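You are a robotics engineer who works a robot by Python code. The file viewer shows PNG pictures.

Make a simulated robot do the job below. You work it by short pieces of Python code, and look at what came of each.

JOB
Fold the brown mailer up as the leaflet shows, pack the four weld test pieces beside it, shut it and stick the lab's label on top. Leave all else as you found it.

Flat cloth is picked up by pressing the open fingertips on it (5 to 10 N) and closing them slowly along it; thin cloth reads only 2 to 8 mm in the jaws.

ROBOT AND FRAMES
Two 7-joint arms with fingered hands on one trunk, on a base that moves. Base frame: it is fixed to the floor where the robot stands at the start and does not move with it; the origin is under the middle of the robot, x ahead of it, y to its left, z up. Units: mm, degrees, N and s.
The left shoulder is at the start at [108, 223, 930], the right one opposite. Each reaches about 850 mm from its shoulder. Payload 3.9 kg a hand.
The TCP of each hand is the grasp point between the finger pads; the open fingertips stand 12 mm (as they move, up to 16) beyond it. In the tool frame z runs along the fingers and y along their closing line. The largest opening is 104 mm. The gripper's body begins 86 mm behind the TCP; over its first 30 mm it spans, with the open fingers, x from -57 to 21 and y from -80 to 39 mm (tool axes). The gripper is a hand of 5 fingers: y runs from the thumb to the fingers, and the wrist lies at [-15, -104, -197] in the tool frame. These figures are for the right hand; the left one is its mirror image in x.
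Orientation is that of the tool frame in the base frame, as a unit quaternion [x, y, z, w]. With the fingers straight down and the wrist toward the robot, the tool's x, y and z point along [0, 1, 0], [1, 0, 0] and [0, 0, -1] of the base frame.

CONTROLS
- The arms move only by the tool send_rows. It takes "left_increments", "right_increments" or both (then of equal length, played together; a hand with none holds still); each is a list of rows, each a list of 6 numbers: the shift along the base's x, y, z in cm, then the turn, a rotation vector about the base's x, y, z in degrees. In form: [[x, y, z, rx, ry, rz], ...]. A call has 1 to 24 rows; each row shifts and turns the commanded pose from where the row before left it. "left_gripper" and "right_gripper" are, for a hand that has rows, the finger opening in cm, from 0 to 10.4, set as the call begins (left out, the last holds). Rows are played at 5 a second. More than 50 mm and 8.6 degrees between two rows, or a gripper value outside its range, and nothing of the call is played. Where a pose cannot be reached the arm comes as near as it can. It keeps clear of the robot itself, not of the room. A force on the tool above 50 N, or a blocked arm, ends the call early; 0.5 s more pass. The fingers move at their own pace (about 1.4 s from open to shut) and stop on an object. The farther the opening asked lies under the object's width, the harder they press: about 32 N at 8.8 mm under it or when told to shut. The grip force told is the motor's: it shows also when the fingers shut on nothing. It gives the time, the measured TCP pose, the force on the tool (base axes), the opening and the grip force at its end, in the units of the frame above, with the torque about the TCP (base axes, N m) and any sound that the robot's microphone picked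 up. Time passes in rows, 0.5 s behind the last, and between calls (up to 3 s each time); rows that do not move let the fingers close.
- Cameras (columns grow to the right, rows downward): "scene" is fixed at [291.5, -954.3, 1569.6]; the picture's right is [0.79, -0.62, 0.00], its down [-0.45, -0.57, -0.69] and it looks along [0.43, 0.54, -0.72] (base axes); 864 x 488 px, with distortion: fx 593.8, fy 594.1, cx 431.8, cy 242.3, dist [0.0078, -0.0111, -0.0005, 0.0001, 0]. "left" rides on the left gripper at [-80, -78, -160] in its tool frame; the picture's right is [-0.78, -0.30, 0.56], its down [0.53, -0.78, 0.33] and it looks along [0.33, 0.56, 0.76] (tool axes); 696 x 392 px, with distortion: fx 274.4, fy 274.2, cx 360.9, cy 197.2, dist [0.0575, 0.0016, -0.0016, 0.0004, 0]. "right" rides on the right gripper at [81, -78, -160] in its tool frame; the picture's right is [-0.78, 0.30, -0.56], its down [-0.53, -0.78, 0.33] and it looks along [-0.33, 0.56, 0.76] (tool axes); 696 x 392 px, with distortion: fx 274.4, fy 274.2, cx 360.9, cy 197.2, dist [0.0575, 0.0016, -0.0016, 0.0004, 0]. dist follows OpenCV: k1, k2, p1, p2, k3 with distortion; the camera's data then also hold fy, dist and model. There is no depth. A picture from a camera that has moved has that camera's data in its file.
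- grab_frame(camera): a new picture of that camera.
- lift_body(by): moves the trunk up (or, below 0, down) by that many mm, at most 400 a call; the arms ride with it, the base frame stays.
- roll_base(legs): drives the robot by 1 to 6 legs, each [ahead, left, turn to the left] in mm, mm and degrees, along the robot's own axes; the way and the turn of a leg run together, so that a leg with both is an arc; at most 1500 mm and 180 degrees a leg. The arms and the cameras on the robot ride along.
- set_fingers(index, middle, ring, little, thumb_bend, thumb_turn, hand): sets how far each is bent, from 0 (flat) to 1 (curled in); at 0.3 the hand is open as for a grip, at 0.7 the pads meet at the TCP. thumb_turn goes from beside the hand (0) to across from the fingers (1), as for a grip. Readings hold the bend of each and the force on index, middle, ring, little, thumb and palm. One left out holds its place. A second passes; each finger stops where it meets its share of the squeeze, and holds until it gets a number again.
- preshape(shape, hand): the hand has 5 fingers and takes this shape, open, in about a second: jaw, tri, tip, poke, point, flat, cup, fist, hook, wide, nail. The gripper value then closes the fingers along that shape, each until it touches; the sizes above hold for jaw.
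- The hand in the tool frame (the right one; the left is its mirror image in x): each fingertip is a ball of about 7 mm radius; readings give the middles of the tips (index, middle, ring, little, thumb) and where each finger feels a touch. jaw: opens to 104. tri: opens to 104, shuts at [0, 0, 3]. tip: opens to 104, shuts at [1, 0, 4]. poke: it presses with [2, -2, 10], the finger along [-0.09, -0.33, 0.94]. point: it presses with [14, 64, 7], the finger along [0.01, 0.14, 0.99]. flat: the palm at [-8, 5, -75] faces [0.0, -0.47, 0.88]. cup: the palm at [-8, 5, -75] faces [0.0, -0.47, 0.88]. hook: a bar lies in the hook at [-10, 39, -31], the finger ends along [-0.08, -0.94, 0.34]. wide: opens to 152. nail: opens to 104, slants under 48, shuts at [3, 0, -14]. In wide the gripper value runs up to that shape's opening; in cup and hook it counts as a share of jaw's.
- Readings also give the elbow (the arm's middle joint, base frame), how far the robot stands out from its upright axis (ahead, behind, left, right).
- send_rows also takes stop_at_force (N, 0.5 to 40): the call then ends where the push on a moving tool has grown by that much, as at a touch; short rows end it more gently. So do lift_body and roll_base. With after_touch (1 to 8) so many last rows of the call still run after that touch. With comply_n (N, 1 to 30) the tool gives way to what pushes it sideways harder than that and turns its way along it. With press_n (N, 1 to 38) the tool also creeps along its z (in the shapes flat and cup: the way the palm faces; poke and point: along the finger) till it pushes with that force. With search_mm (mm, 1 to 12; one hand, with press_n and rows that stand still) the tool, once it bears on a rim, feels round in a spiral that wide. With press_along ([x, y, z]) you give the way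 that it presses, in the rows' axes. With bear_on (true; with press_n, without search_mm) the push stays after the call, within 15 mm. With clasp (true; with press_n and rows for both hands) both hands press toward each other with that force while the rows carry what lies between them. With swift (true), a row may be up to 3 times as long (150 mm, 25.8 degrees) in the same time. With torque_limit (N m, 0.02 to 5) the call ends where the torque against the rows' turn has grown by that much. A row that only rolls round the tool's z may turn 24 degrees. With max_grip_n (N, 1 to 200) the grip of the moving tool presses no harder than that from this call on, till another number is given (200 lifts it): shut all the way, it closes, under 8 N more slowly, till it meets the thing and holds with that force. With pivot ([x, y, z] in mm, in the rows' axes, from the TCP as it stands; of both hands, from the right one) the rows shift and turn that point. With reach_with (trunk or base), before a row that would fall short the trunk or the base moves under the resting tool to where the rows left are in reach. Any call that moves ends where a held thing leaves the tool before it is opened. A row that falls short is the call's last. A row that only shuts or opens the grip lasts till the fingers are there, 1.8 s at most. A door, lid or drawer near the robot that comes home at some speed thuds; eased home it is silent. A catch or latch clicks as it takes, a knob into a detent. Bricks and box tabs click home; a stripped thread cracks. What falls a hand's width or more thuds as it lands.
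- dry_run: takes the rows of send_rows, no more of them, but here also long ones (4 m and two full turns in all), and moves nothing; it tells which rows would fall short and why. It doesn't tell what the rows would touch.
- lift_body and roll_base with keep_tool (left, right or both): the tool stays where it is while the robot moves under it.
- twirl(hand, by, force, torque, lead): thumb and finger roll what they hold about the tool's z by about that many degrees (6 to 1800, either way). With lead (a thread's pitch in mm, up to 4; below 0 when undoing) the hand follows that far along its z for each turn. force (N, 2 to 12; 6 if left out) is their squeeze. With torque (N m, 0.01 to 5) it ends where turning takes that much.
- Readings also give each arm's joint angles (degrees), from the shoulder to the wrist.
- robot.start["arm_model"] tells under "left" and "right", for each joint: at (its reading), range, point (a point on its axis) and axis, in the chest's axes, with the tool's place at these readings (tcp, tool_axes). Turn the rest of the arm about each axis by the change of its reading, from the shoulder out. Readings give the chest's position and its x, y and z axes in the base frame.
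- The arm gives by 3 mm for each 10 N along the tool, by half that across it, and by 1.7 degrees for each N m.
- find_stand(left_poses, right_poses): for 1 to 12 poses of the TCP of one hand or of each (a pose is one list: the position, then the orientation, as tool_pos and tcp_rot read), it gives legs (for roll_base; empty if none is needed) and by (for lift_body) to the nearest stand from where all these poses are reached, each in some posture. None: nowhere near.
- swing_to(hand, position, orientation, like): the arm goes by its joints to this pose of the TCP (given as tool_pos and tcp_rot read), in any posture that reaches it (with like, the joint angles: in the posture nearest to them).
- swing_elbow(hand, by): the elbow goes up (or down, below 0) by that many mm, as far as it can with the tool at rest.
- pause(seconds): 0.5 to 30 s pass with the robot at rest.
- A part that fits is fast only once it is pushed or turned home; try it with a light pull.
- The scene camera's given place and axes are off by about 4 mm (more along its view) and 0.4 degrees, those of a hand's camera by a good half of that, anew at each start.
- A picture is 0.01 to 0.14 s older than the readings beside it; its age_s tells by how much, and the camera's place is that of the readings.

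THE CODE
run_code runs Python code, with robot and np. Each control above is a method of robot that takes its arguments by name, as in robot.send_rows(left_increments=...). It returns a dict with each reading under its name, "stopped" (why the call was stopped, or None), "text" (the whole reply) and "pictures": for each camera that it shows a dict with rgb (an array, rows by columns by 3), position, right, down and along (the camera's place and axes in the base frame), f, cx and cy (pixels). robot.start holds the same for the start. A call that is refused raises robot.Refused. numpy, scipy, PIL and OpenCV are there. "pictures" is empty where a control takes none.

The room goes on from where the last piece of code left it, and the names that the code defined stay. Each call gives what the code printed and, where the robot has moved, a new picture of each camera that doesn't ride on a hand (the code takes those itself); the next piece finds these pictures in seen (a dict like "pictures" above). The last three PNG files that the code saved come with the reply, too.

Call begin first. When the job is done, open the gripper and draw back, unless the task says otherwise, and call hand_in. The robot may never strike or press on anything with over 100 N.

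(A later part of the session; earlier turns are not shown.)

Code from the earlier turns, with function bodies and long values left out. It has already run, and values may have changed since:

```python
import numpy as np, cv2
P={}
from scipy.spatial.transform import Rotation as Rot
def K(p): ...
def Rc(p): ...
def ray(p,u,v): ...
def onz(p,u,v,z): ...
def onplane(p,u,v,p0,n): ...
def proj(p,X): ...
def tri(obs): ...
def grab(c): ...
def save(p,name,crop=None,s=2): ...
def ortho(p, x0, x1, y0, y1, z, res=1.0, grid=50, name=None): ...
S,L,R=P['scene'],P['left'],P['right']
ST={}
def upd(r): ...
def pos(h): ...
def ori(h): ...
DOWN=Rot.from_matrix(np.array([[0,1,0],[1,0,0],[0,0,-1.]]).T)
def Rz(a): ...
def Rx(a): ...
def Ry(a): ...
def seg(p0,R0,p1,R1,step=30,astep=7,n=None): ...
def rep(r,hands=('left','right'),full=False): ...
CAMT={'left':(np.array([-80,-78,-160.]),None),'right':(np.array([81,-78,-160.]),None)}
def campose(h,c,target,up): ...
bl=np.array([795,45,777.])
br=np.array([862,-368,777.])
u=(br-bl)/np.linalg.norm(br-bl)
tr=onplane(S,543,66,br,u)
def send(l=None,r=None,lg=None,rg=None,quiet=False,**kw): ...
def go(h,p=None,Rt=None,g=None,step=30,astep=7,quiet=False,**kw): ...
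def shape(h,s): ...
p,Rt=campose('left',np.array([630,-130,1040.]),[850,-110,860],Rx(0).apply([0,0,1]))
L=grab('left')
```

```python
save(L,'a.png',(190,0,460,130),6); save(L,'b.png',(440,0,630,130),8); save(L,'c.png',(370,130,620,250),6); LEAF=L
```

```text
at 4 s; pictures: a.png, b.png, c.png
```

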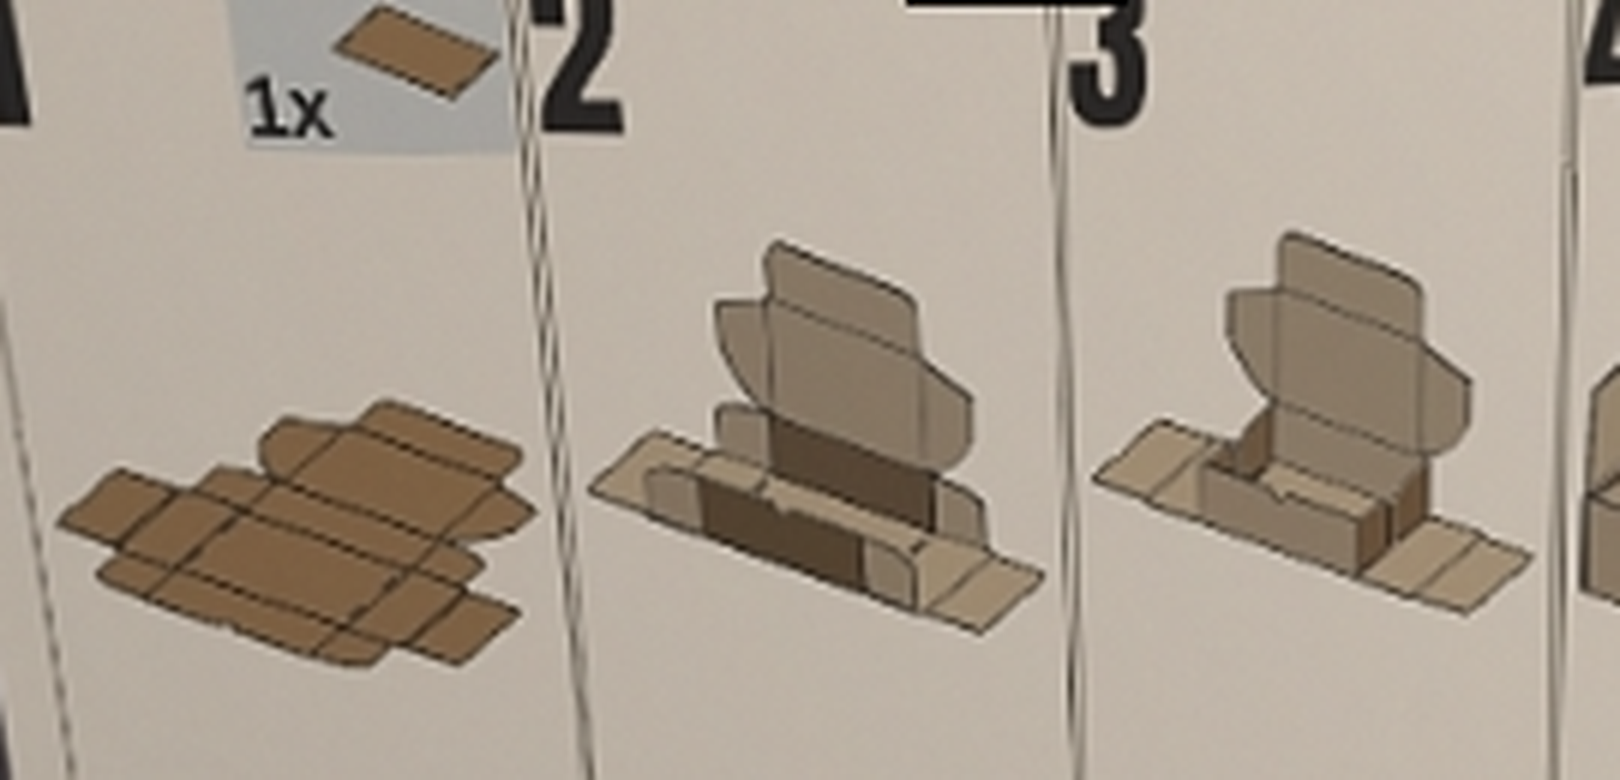

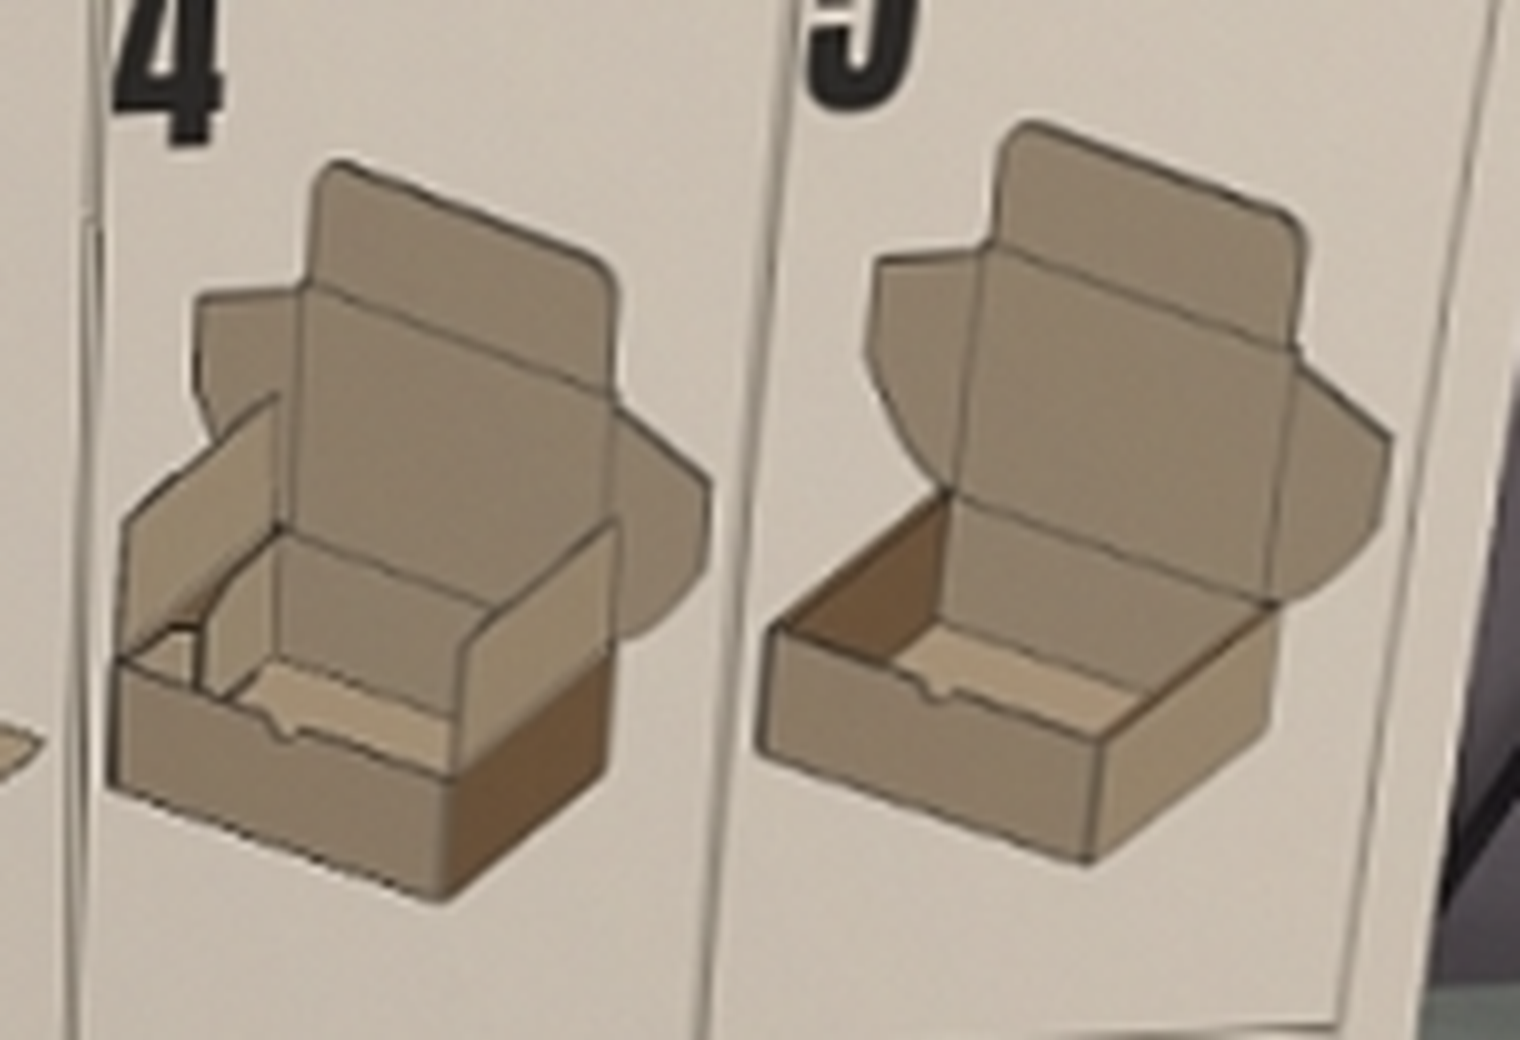

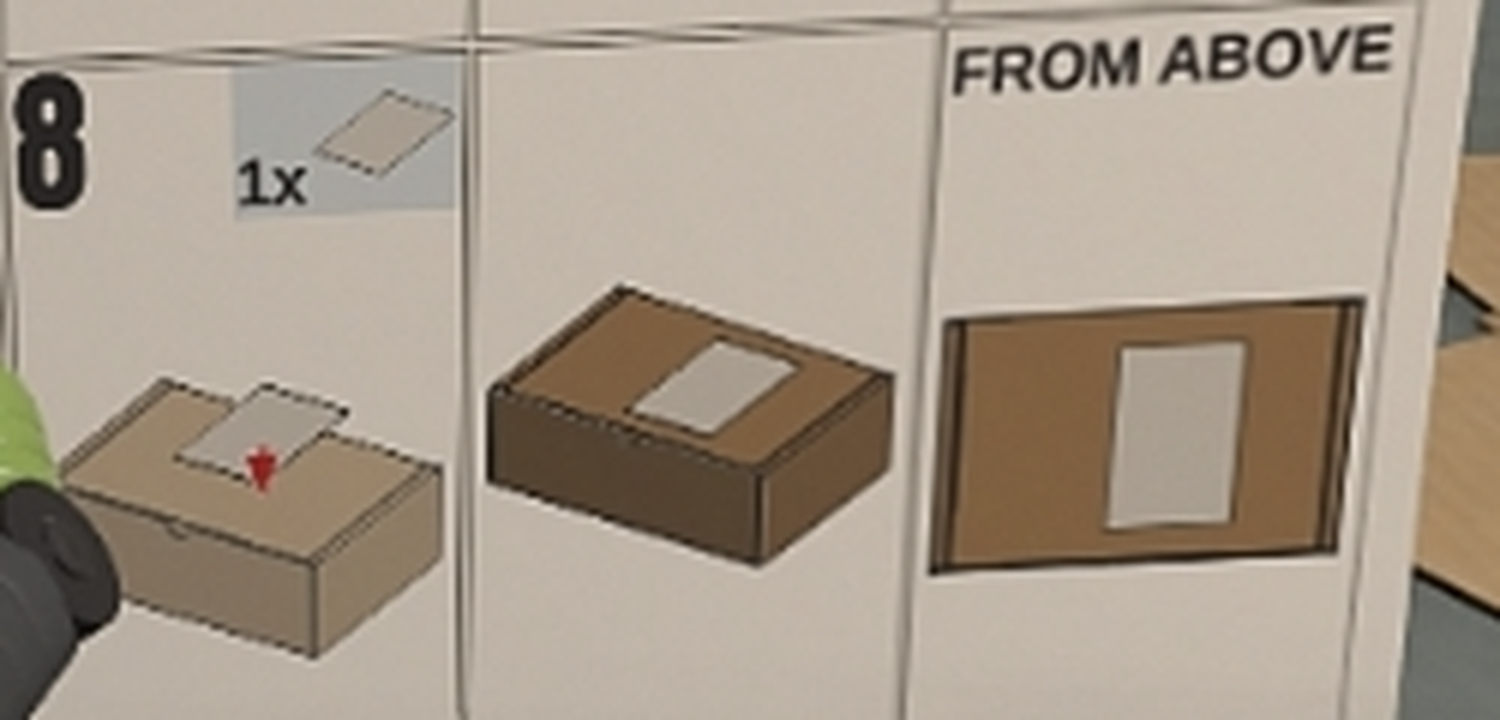

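```python
go('left',[600,0,1000],DOWN)
go('left',[520,300,1080],Rz(0)*DOWN)
L=grab('left'); save(L,'a.png'); L1=L
go('left',[480,520,1080],Rz(0)*DOWN)
L=grab('left'); save(L,'b.png'); L2=L
```

```text
t=6 stopped=None
  left pos [ 600.3    0.1 1000.6] F [ 1.1 -0.8  0.1] gap 0.0 gf 0.1 ff [0.0, 0.1, 0.0, 0.1, 0.1, 0.0]
  TEXT: left joints allow a turn about the tool's z of: [110.0, -70.0]
t=9 stopped=None
  left pos [ 518.9  301.9 1080.8] F [ 0.  -1.5  0.5] gap 0.0 gf 0.1 ff [0.0, 0.0, 0.0, 0.0, 0.0, 0.0]
  TEXT: left joints allow a turn about the tool's z of: [90.0, -50.0]
t=12 stopped=None
  left pos [ 479.8  520.3 1081.6] F [ 0.  -0.5  0.2] gap 0.0 gf 0.1 ff [0.0, 0.0, 0.0, 0.0, 0.0, 0.0]
  TEXT: left joints allow a turn about the tool's z of: [50.0, -50.0]
at 12 s; pictures: scene, a.png, b.png
```

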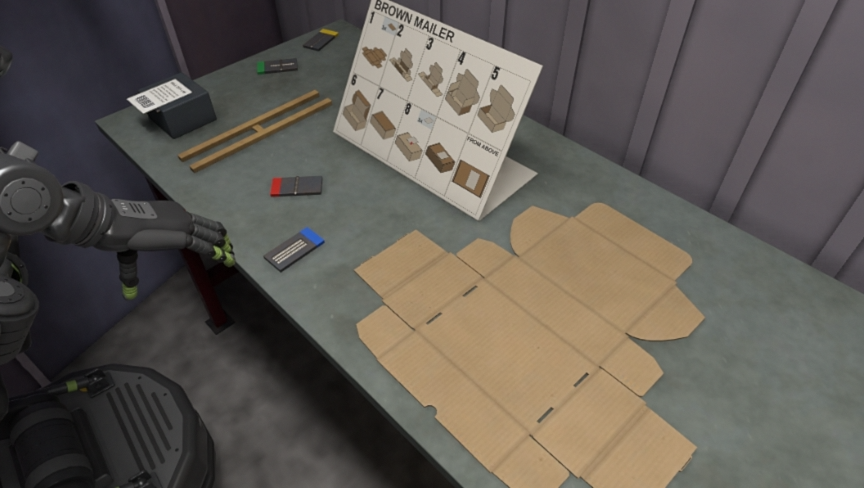

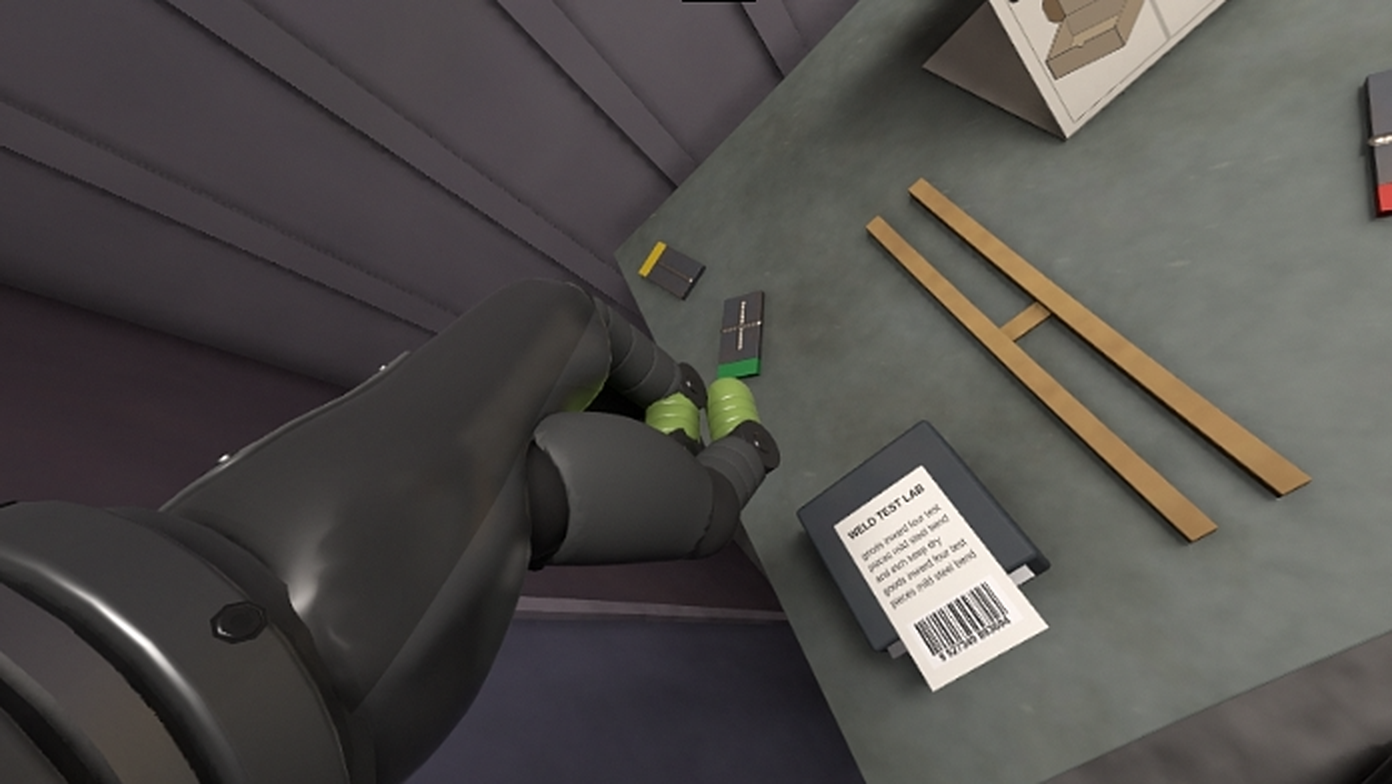

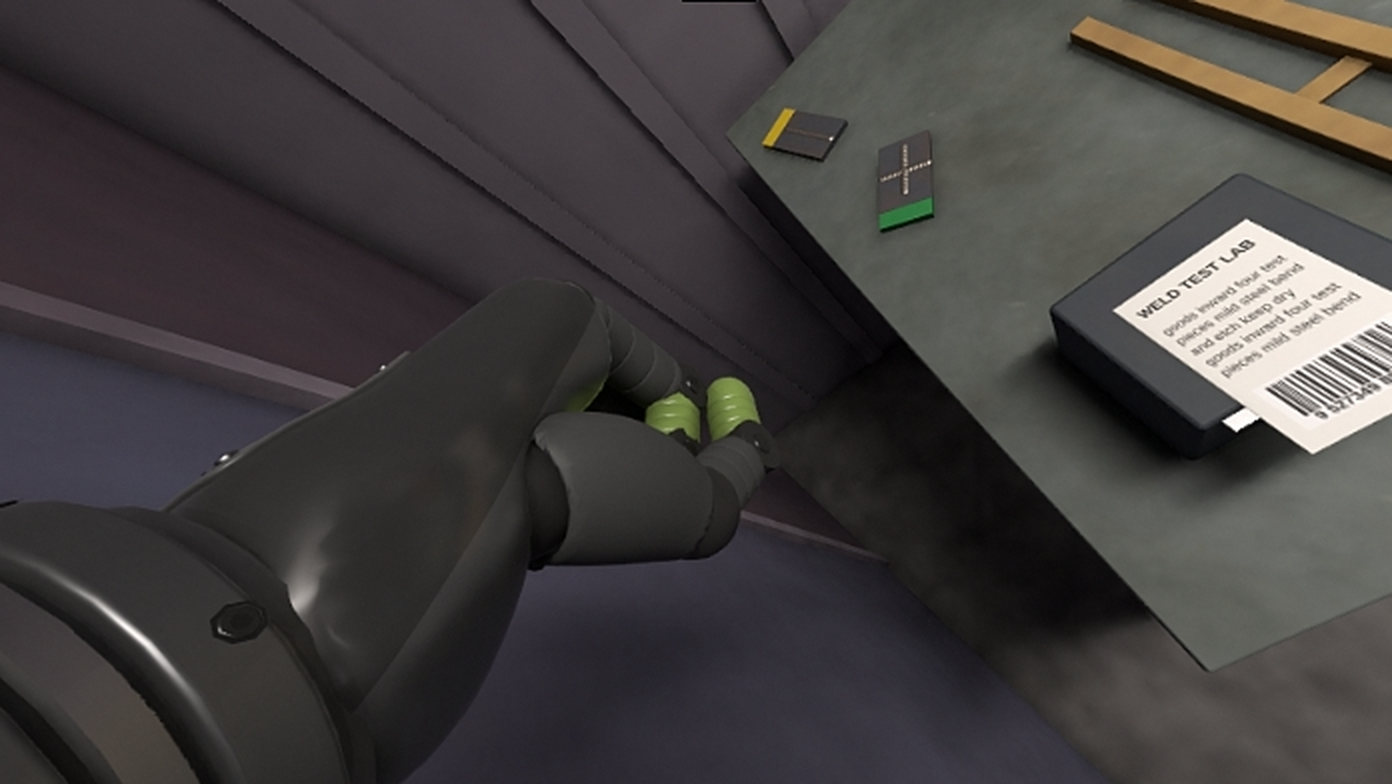

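```python
S=seen['scene']
for nm,a,b,c in [('lab near R',(143,113),(1047,628),None),('lab near L',(127,100),(933,691),(1313,453)),('lab far R',(192,93),(922,466),(1247,219)),('lab far L',(174,79),(834,525),(1114,310))]:
    o=[(S,*a),(L1,b[0]/2,b[1]/2)]+([(L2,c[0]/2,c[1]/2)] if c else [])
    print(nm,tri(o))
for uv in [(213,450),(200,415),(170,385),(130,367),(210,480)]: print(onz(S,*uv,200),onz(S,*uv,100))
go('left',[420,250,1080],DOWN)
go('right',[330,-420,1100],Rz(-30)*DOWN)
R=grab('right'); save(R,'a.png')
go('right',[330,-420,1100],Rz(-75)*DOWN)
R=grab('right'); save(R,'b.png')
```

```text
lab near R (array([463.8, 252.9, 853.8]), [3.0, 3.0])
lab near L (array([454.2, 327.4, 851.9]), [3.4, 2.5, 1.6])
lab far R (array([576.6, 264.7, 852.5]), [2.1, 1.8, 1.1])
lab far L (array([567.3, 340.8, 854.4]), [1.4, 0.4, 1.1])
[ 263.4 -142.6  200. ] [261.3 -83.3 100. ]
[275.5 -37.2 200. ] [274.4  29.8 100. ]
[248.4  90.9 200. ] [245.3 167.3 100. ]
[185.2 208.7 200. ] [177.4 293.6 100. ]
[ 228. -206.  200.] [ 223.4 -151.4  100. ]
t=13 stopped=stopped in row 2 (left hand): the arm was blocked; the commanded pose is now the measured one
  left pos [ 478.9  511.9 1080.8] F [ 0.5 -0.5  0. ] gap 0.0 gf 0.2 ff [0.0, 0.1, 0.0, 0.0, 0.1, 0.1]
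  TEXT: left joints allow a turn about the tool's z of: [50.0, -50.0] | the left forearm leant on something, up to 20 N | stops so far: 1 | stopped in row 2 (left hand): the arm was blocked; the commanded pose is now the measured one
t=15 stopped=None
  right pos [ 330.1 -420.1 1099.6] F [0.1 0.1 0.3] gap 103.5 gf 0.0 ff [0.1, 0.0, 0.0, 0.1, 0.1, 0.2]
  TEXT: right joints allow a turn about the tool's z of: [60.0, -110.0] | stops so far: 1
t=17 stopped=None
  right pos [ 328.4 -421.3 1101.1] F [0.2 1.3 0. ] gap 103.5 gf 0.0 ff [0.1, 0.1, 0.0, 0.0, 0.0, 0.0]
  TEXT: right joints allow a turn about the tool's z of: [10.0, -150.0] | the left forearm leant on something, up to 5 N | stops so far: 1
at 17 s; pictures: scene, a.png, b.png
```

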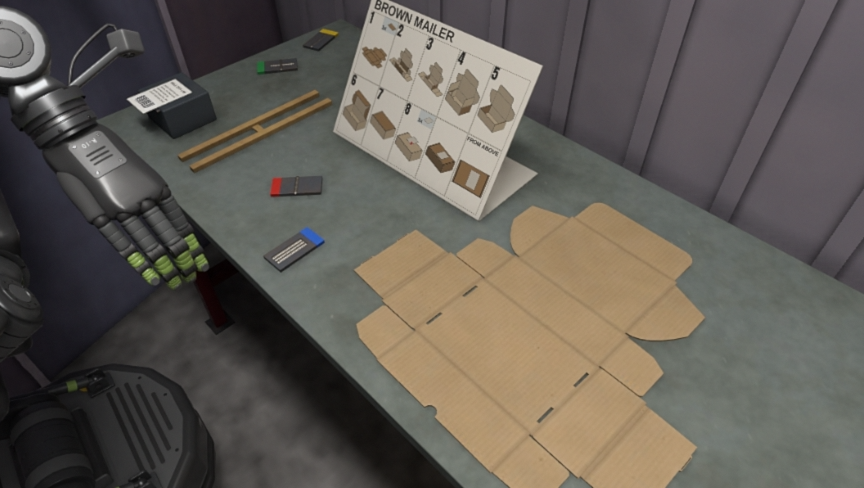

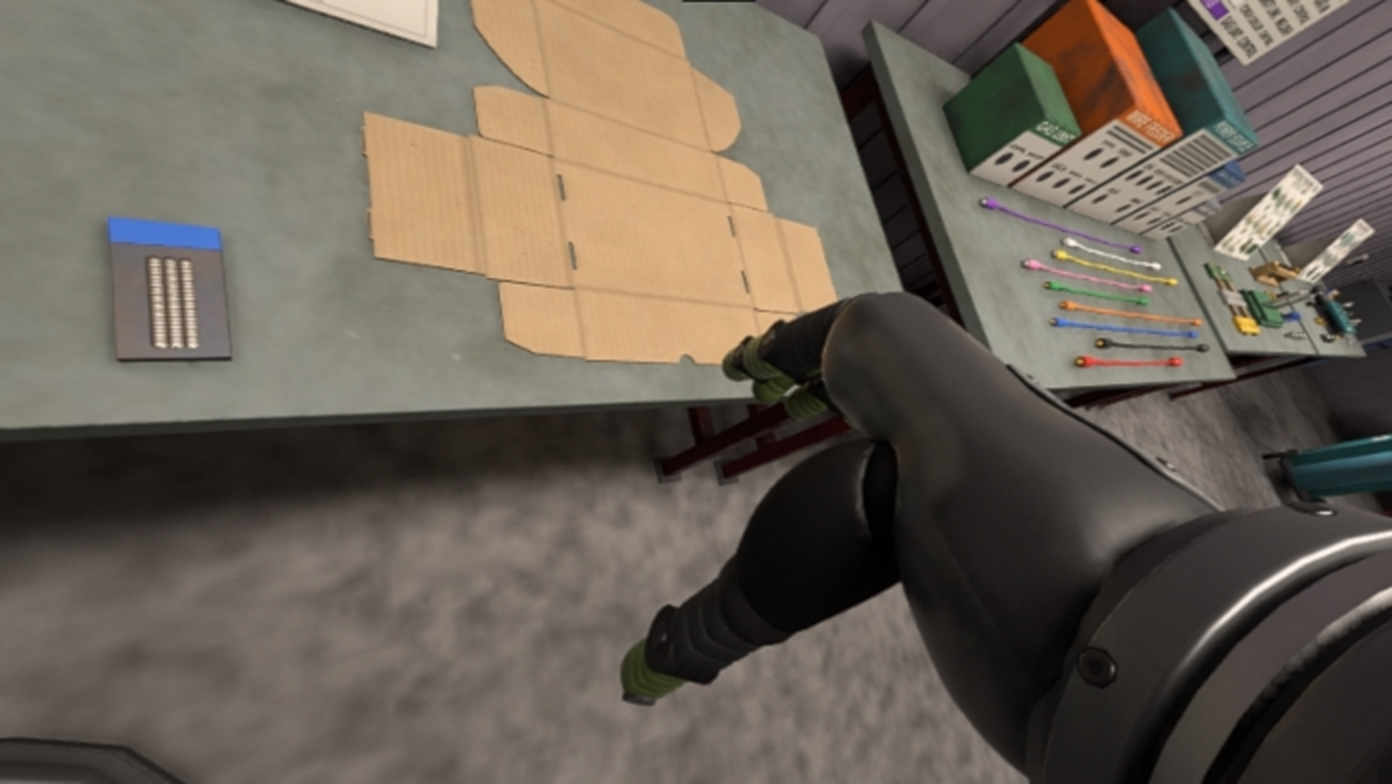

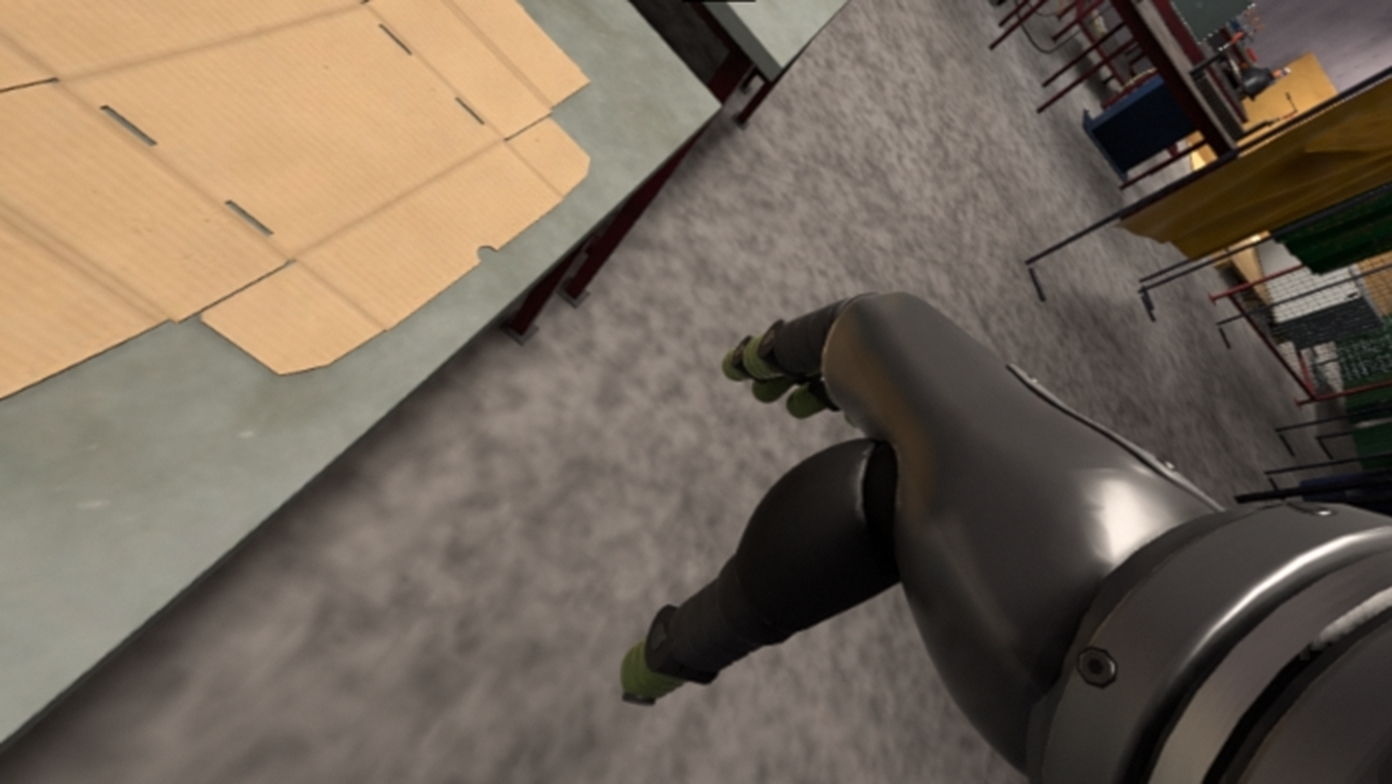

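```python
rep(upd(robot.pause(seconds=0.5)),full=True); print(ST['stands out'],ST['chest position'],ST['chest axes'])
L=grab('left'); save(L,'a.png')
def fk(h,joints=None):
    m=robot.start['arm_model'][h]; j=np.array(ST[h+'_joint angles'] if joints is None else joints)
    Rm=Rot.identity(); t=np.zeros(3); pts=[]
    for i in range(7):
        p=np.array(m['point'][i]); a=np.array(m['axis'][i]); pts.append(Rm.apply(p)+t)
        r=Rot.from_rotvec(a*np.radians(j[i]-m['at'][i])); t=Rm.apply(p-r.apply(p))+t; Rm=Rm*r
    pts.append(Rm.apply(m['tcp'])+t)
    C=np.array(ST['chest axes']).T
    return np.array(pts)@C.T+ST['chest position']
print(fk('left'))
```

```text
t=17 stopped=None
  left pos [ 478.5  512.  1080.7] F [-0.6 -0.4  0.2] gap 0.0 gf 0.0 ff [0.1, 0.0, 0.1, 0.0, 0.1, 0.0]
    q [0.707, 0.707, 0.0, 0.0] elbow [209.9, 520.9, 1023.2] joints [149.4, 68.2, -69.9, 72.1, 83.6, -111.2, 2.7]
  right pos [ 328.  -421.6 1101.1] F [-0.3  0.4  0. ] gap 103.5 gf 0.1 ff [0.1, 0.0, 0.0, 0.0, 0.0, 0.1]
    q [0.991, 0.131, 0.0, 0.001] elbow [25.2, -417.2, 1179.1] joints [43.1, 142.4, 15.4, 103.6, 112.6, -109.5, 82.8]
  TEXT: stops so far: 1
[521.0, 452.0, 587.0, 500.0] [71.6, 0.1, 943.9] [[0.9382, -0.0002, -0.3462], [0.0, 1.0, -0.0006], [0.3462, 0.0005, 0.9382]]
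[[ 107.3  155.2  930.5]
 [ 107.4  224.7  930.4]
 [ 135.6  316.   953.3]
 [ 210.7  522.1 1023.1]
 [ 264.1  537.5 1104.9]
 [ 371.8  528.3 1279.7]
 [ 405.   528.4 1235.9]
 [ 476.7  513.3 1082.8]]
at 17 s; pictures: scene, a.png
```

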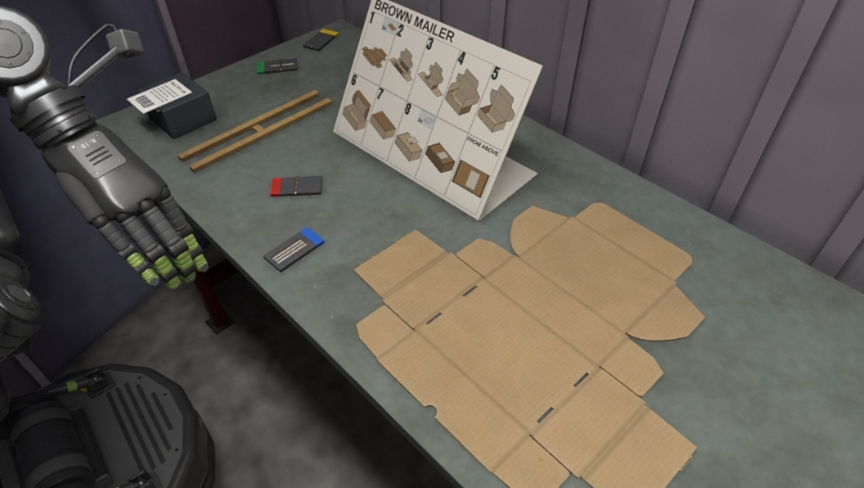

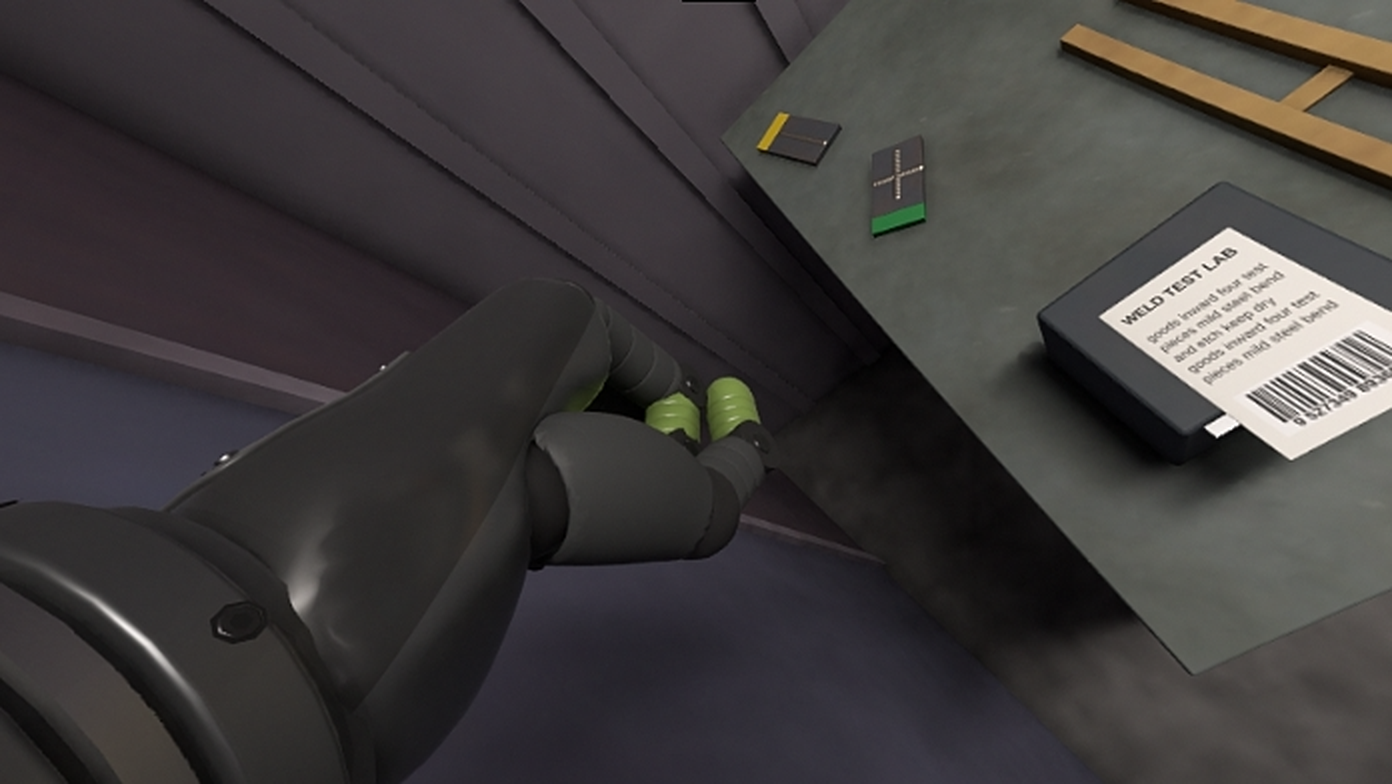

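```python
print(onz(L2,885/2,562/2,0),onz(L2,1100/2,780/2,0),onz(L2,785/2,440/2,0))
print('table corners',onz(L2,1211/2,670/2,776),onz(L2,726/2,135/2,776),onz(R,722/2,107/2,776))
r=upd(robot.roll_base(legs=[[0,-300,0]])); rep(r,full=True)
go('right',[330,-700,1100],DOWN)
go('left',[480,-100,1080],DOWN)
print(ST['robot x, y, heading'],ST['stands out'])
```

```text
[684.4 764.6   0. ] [255.8 610.1   0. ] [1067.3  861.8    0. ]
table corners [380.6 418.3 776. ] [1098.6  500.3  776. ] [  543.5 -1100.2   776. ]
t=20 stopped=None
  left pos [ 478.5  212.2 1082.4] F [0.3 0.2 0.2] gap 0.0 gf 0.1 ff [0.0, 0.1, 0.0, 0.1, 0.0, 0.0]
    q [0.708, 0.706, 0.0, 0.0] elbow [214.6, 220.3, 1021.2] joints [149.4, 68.2, -69.9, 72.0, 83.6, -111.2, 2.7]
  right pos [ 328.1 -721.3 1101. ] F [-0.1  0.  -0.8] gap 103.5 gf 0.1 ff [0.0, 0.0, 0.0, 0.0, 0.1, 0.0]
    q [0.991, 0.131, 0.0, 0.001] elbow [21.2, -717.9, 1179.3] joints [43.0, 142.4, 15.4, 103.6, 112.6, -109.5, 82.8]
  TEXT: stops so far: 1
t=23 stopped=None
  right pos [ 331.5 -698.  1099. ] F [-0.5 -0.4 -1. ] gap 103.5 gf 0.0 ff [0.0, 0.1, 0.1, 0.1, 0.0, 0.0]
  TEXT: right joints allow a turn about the tool's z of: [90.0, -80.0] | stops so far: 1
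t=26 stopped=None
  left pos [ 479.3  -98.3 1080.1] F [ 0.7 -0.5 -0.2] gap 0.0 gf 0.1 ff [0.0, 0.1, 0.1, 0.1, 0.0, 0.0]
  TEXT: left joints allow a turn about the tool's z of: [120.0, -40.0] | stops so far: 1
[-3.1, -297.7, -0.0] [522.0, 452.0, 514.0, 585.0]
at 26 s; pictures: scene
```

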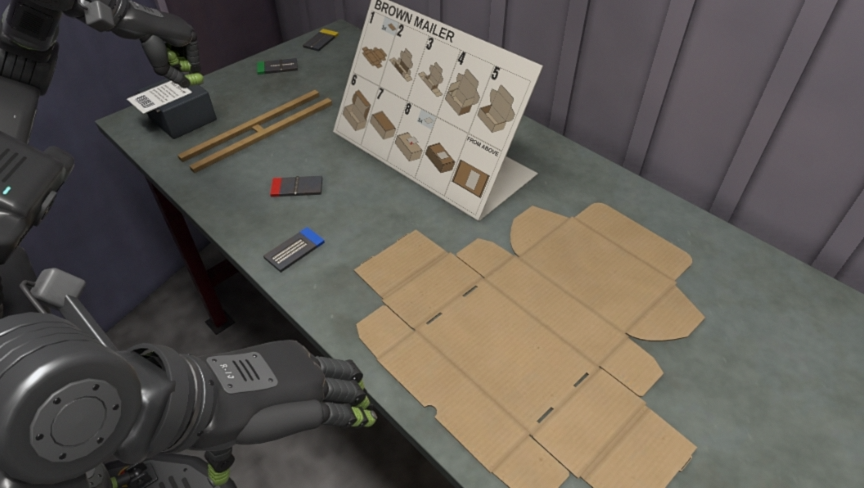

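```python
r=upd(robot.roll_base(legs=[[60,-365,0],[0,0,5.5]])); rep(r,full=True)
print(ST['robot x, y, heading'],ST['stands out'])
r=upd(robot.lift_body(by=120)); rep(r,full=True); print(ST['chest position'],ST['chest axes'],ST['trunk travel left (down, up)'])
```

```text
t=29 stopped=None
  left pos [ 517.6 -415.2 1078.5] F [0.8 0.3 0.9] gap 0.0 gf 0.0 ff [0.1, 0.0, 0.0, 0.0, 0.0, 0.0]
    q [0.672, 0.74, 0.001, -0.001] elbow [317.5, -193.3, 1085.9] joints [147.9, 44.5, -69.4, 99.8, 94.1, -110.6, 56.0]
  right pos [  428.1 -1027.9  1099.5] F [ 0.1 -0.1  0.5] gap 103.5 gf 0.1 ff [0.0, 0.0, 0.1, 0.1, 0.0, 0.1]
    q [0.672, 0.741, 0.001, -0.002] elbow [146.0, -1163.9, 1075.1] joints [51.3, 117.8, 25.0, 101.1, 121.3, -100.5, 21.8]
  TEXT: stops so far: 1
[61.6, -661.0, 5.8] [522.0, 452.0, 514.0, 586.0]
t=31 stopped=None
  left pos [ 517.  -415.3 1198.1] F [-0.6  0.5  0.7] gap 0.0 gf 0.0 ff [0.0, 0.0, 0.0, 0.1, 0.0, 0.0]
    q [0.674, 0.739, 0.0, -0.003] elbow [312.9, -221.9, 1180.5] joints [119.4, 38.4, -55.5, 94.3, 78.7, -115.2, 49.6]
  right pos [  427.3 -1027.9  1219.4] F [0.4 0.4 0.1] gap 103.5 gf 0.1 ff [0.0, 0.0, 0.0, 0.0, 0.0, 0.0]
    q [0.671, 0.741, 0.0, 0.0] elbow [109.7, -1161.6, 1234.3] joints [30.6, 119.0, 23.0, 101.0, 118.8, -90.7, 20.6]
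  TEXT: stops so far: 1
[72.2, -660.3, 1077.7] [[0.9857, 0.0948, -0.1395], [-0.0956, 0.9954, 0.0009], [0.139, 0.0125, 0.9902]] [-195.0, 196.0]
at 31 s; pictures: scene
```

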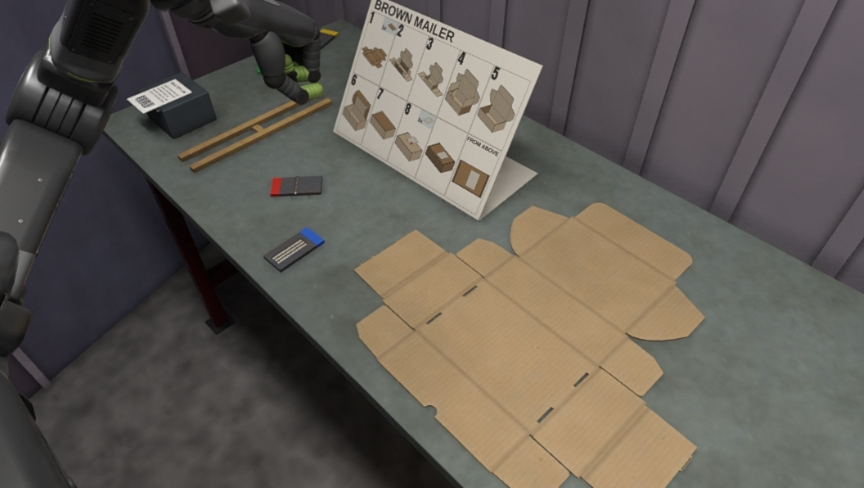

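```python
HEAD=5.2
D0=Rz(HEAD)*DOWN
go('left',[520,-420,1020],D0); go('right',[450,-1000,1020],D0)
r=upd(robot.lift_body(by=80)); r=upd(robot.roll_base(legs=[[90,0,0]])); rep(r,full=True)
print(ST['robot x, y, heading'],ST['stands out'],ST['chest position'])
go('left',[640,-430,1000],Rz(-15)*D0)
L=grab('left'); save(L,'a.png'); LA=L
ortho(L,480,1130,-950,-280,777,0.6,50,'b.png')
```

```text
t=33 stopped=None
  left pos [ 520.4 -420.3 1019.9] F [ 0.3 -0.7  0.1] gap 0.0 gf 0.0 ff [0.0, 0.0, 0.1, 0.1, 0.0, 0.0]
  TEXT: left joints allow a turn about the tool's z of: [200.0, -140.0] | stops so far: 1
t=35 stopped=None
  right pos [  451.2 -1000.7  1021.4] F [ 0.2  0.2 -0.3] gap 103.5 gf 0.0 ff [0.0, 0.0, 0.0, 0.0, 0.0, 0.1]
  TEXT: right joints allow a turn about the tool's z of: [20.0, -110.0] | stops so far: 1
t=38 stopped=None
  left pos [ 608.7 -409.7 1100.9] F [0.6 0.2 0. ] gap 0.0 gf 0.0 ff [0.0, 0.0, 0.0, 0.0, 0.0, 0.1]
    q [0.672, 0.741, 0.001, 0.002] elbow [377.3, -185.8, 1132.0] joints [83.6, 44.4, -50.4, 113.9, 62.1, -104.7, 54.5]
  right pos [ 540.1 -991.7 1099.6] F [-0.5  0.2  0.8] gap 103.5 gf 0.1 ff [0.1, 0.0, 0.1, 0.0, 0.0, 0.0]
    q [0.674, 0.739, 0.0, -0.002] elbow [212.6, -1196.3, 1207.6] joints [42.5, 99.5, -13.8, 127.6, 91.0, -75.6, 36.4]
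  TEXT: stops so far: 1
[151.1, -653.5, 5.8] [523.0, 382.0, 518.0, 621.0] [134.5, -654.4, 1160.9]
t=40 stopped=None
  left pos [ 639.4 -432.3  999.9] F [-0.4 -0.6  1. ] gap 0.0 gf 0.1 ff [0.0, 0.0, 0.1, 0.0, 0.0, 0.1]
  TEXT: left joints allow a turn about the tool's z of: [190.0, -160.0] | stops so far: 1
at 39 s; pictures: scene, a.png, b.png
```

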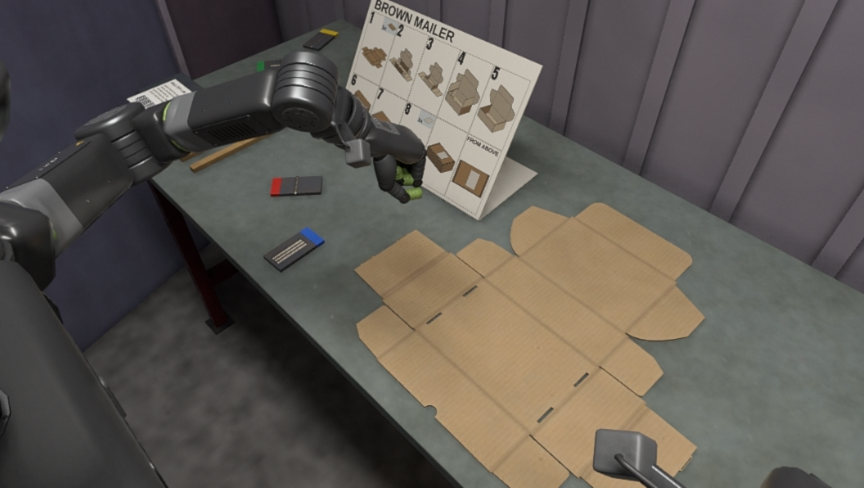

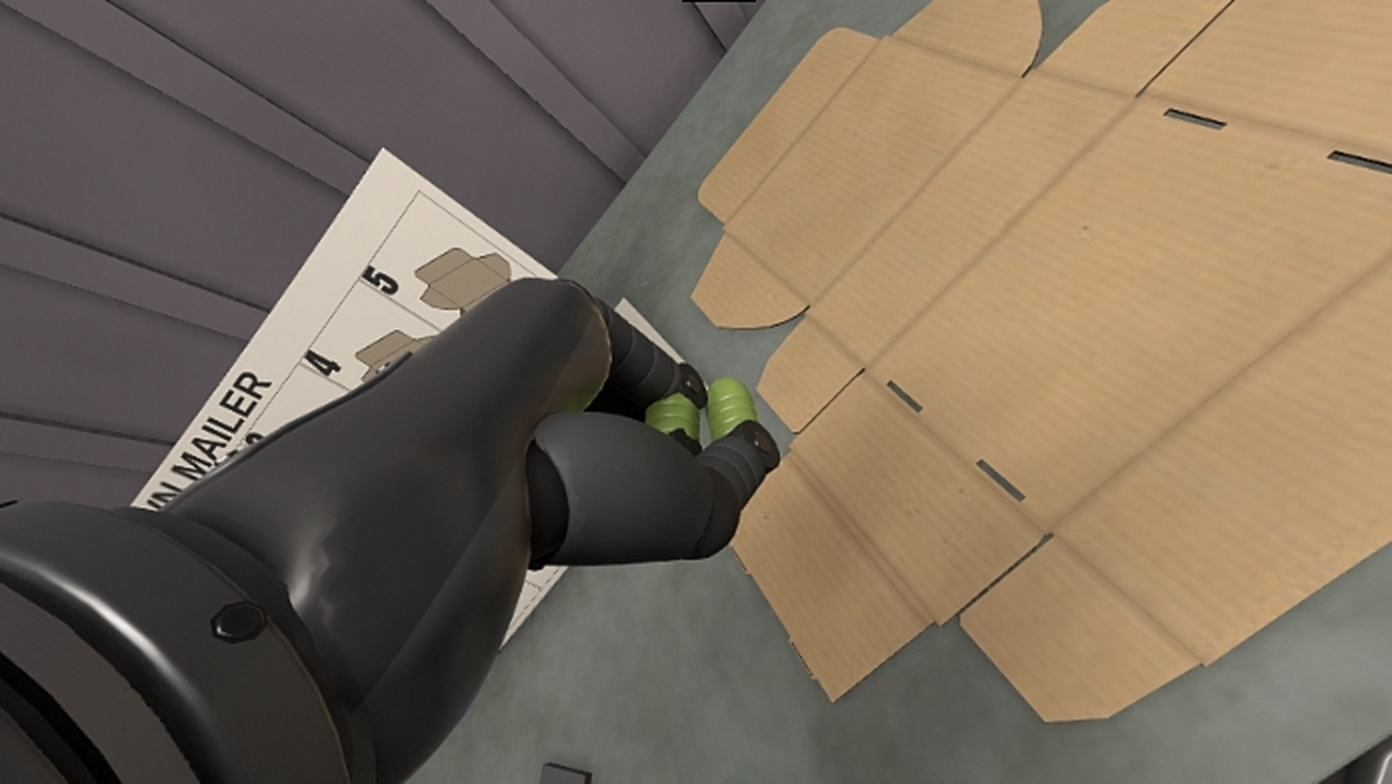

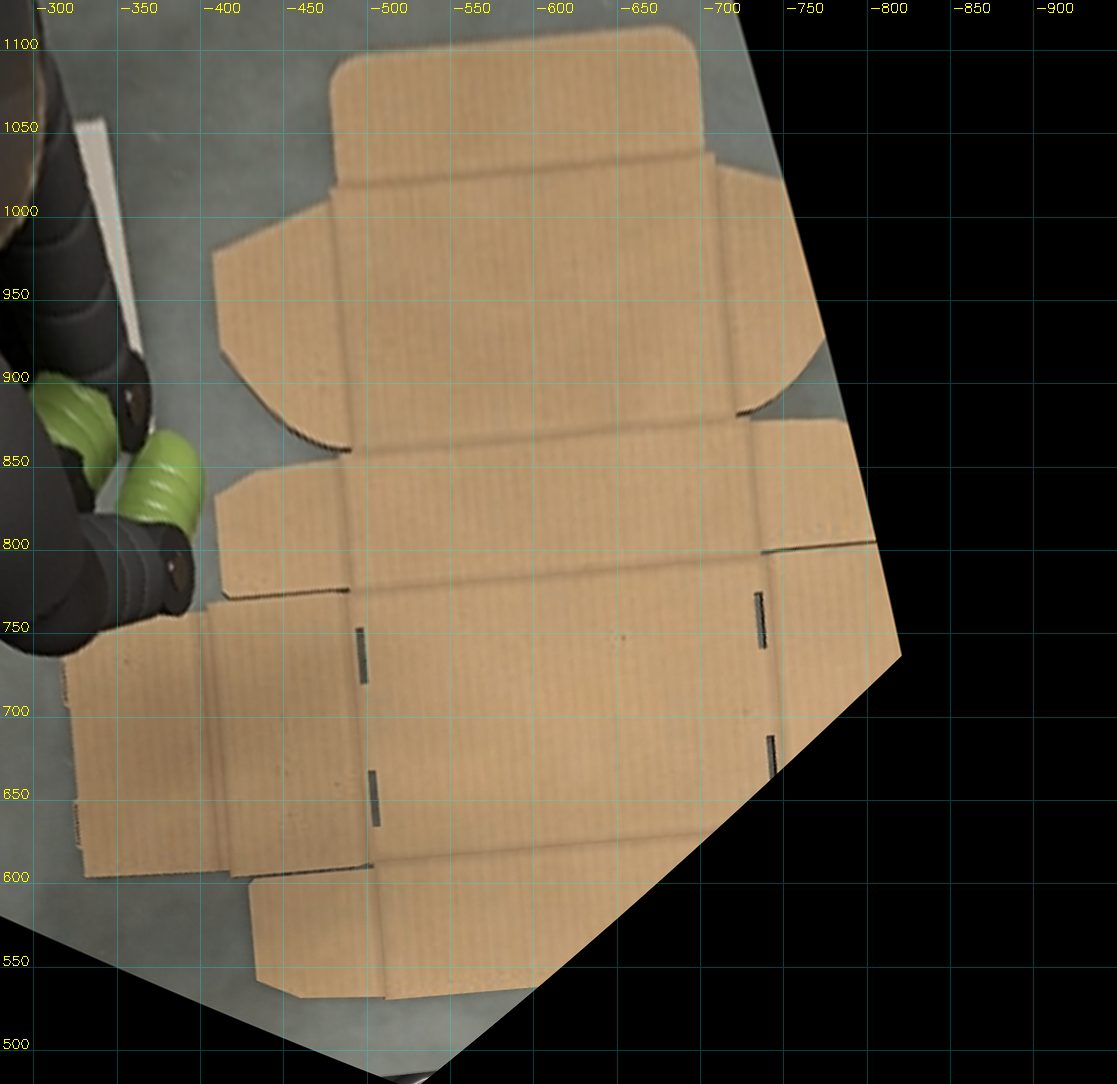

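```python
r=shape('left','poke'); print(r['left_fingertips'])
def tips(h): return ori(h).apply(np.array(ST[h+'_fingertips'],float))+pos(h)
go('left',[550,-370,830],D0)
r=send(l=[[0,0,-0.25,0,0,0]]*24,stop_at_force=3); print(tips('left'))
r=upd(robot.pause(seconds=0.5)); rep(r,['left']); print(tips('left'))
L=grab('left'); save(L,'a.png')
```

```text
[[-1.2, 0.5, 2.8], [8.5, -4.4, -44.9], [25.3, -6.6, -51.6], [39.7, -9.3, -55.6], [-9.3, -0.2, -38.5]]
t=44 stopped=None
  left pos [ 550.9 -371.2  829.3] F [-0.3 -0.1  0.7] gap 0.0 gf 0.0 ff [0.1, 0.0, 0.0, 0.0, 0.1, 0.1]
  TEXT: left joints allow a turn about the tool's z of: [220.0, -110.0] | stops so far: 1
t=48 stopped=stopped in row 18 (left hand): the force on the tool changed by as much as was asked; the commanded pose now lies on the row's line, as far along as the tool got
  left pos [ 552.1 -368.9  792.1] F [-1.1 -0.2  1.9] gap 0.0 gf 0.1 ff [1.8, 0.0, 0.0, 0.1, 0.0, 0.1]
  TEXT: left joints allow a turn about the tool's z of: [220.0, -60.0] | stops so far: 1 | stopped in row 18 (left hand): the force on the tool changed by as much as was asked; the commanded pose now lies on the row's line, as far along as the tool got
[[ 552.7 -370.   789.3]
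 [ 546.9 -359.7  838.8]
 [ 542.4 -344.4  847. ]
 [ 540.7 -333.1  854.5]
 [ 549.3 -375.1  832.7]]
t=48 stopped=None
  left pos [ 553.1 -368.2  790.3] F [ 0.5 -0.3  0.9] gap 0.0 gf 0.0 ff [1.2, 0.0, 0.0, 0.0, 0.1, 0.0]
  TEXT: stops so far: 1
[[ 555.4 -370.2  787.1]
 [ 547.9 -359.   837. ]
 [ 543.4 -343.7  845.2]
 [ 541.7 -332.4  852.7]
 [ 550.3 -374.4  830.9]]
at 48 s; pictures: scene, a.png
```

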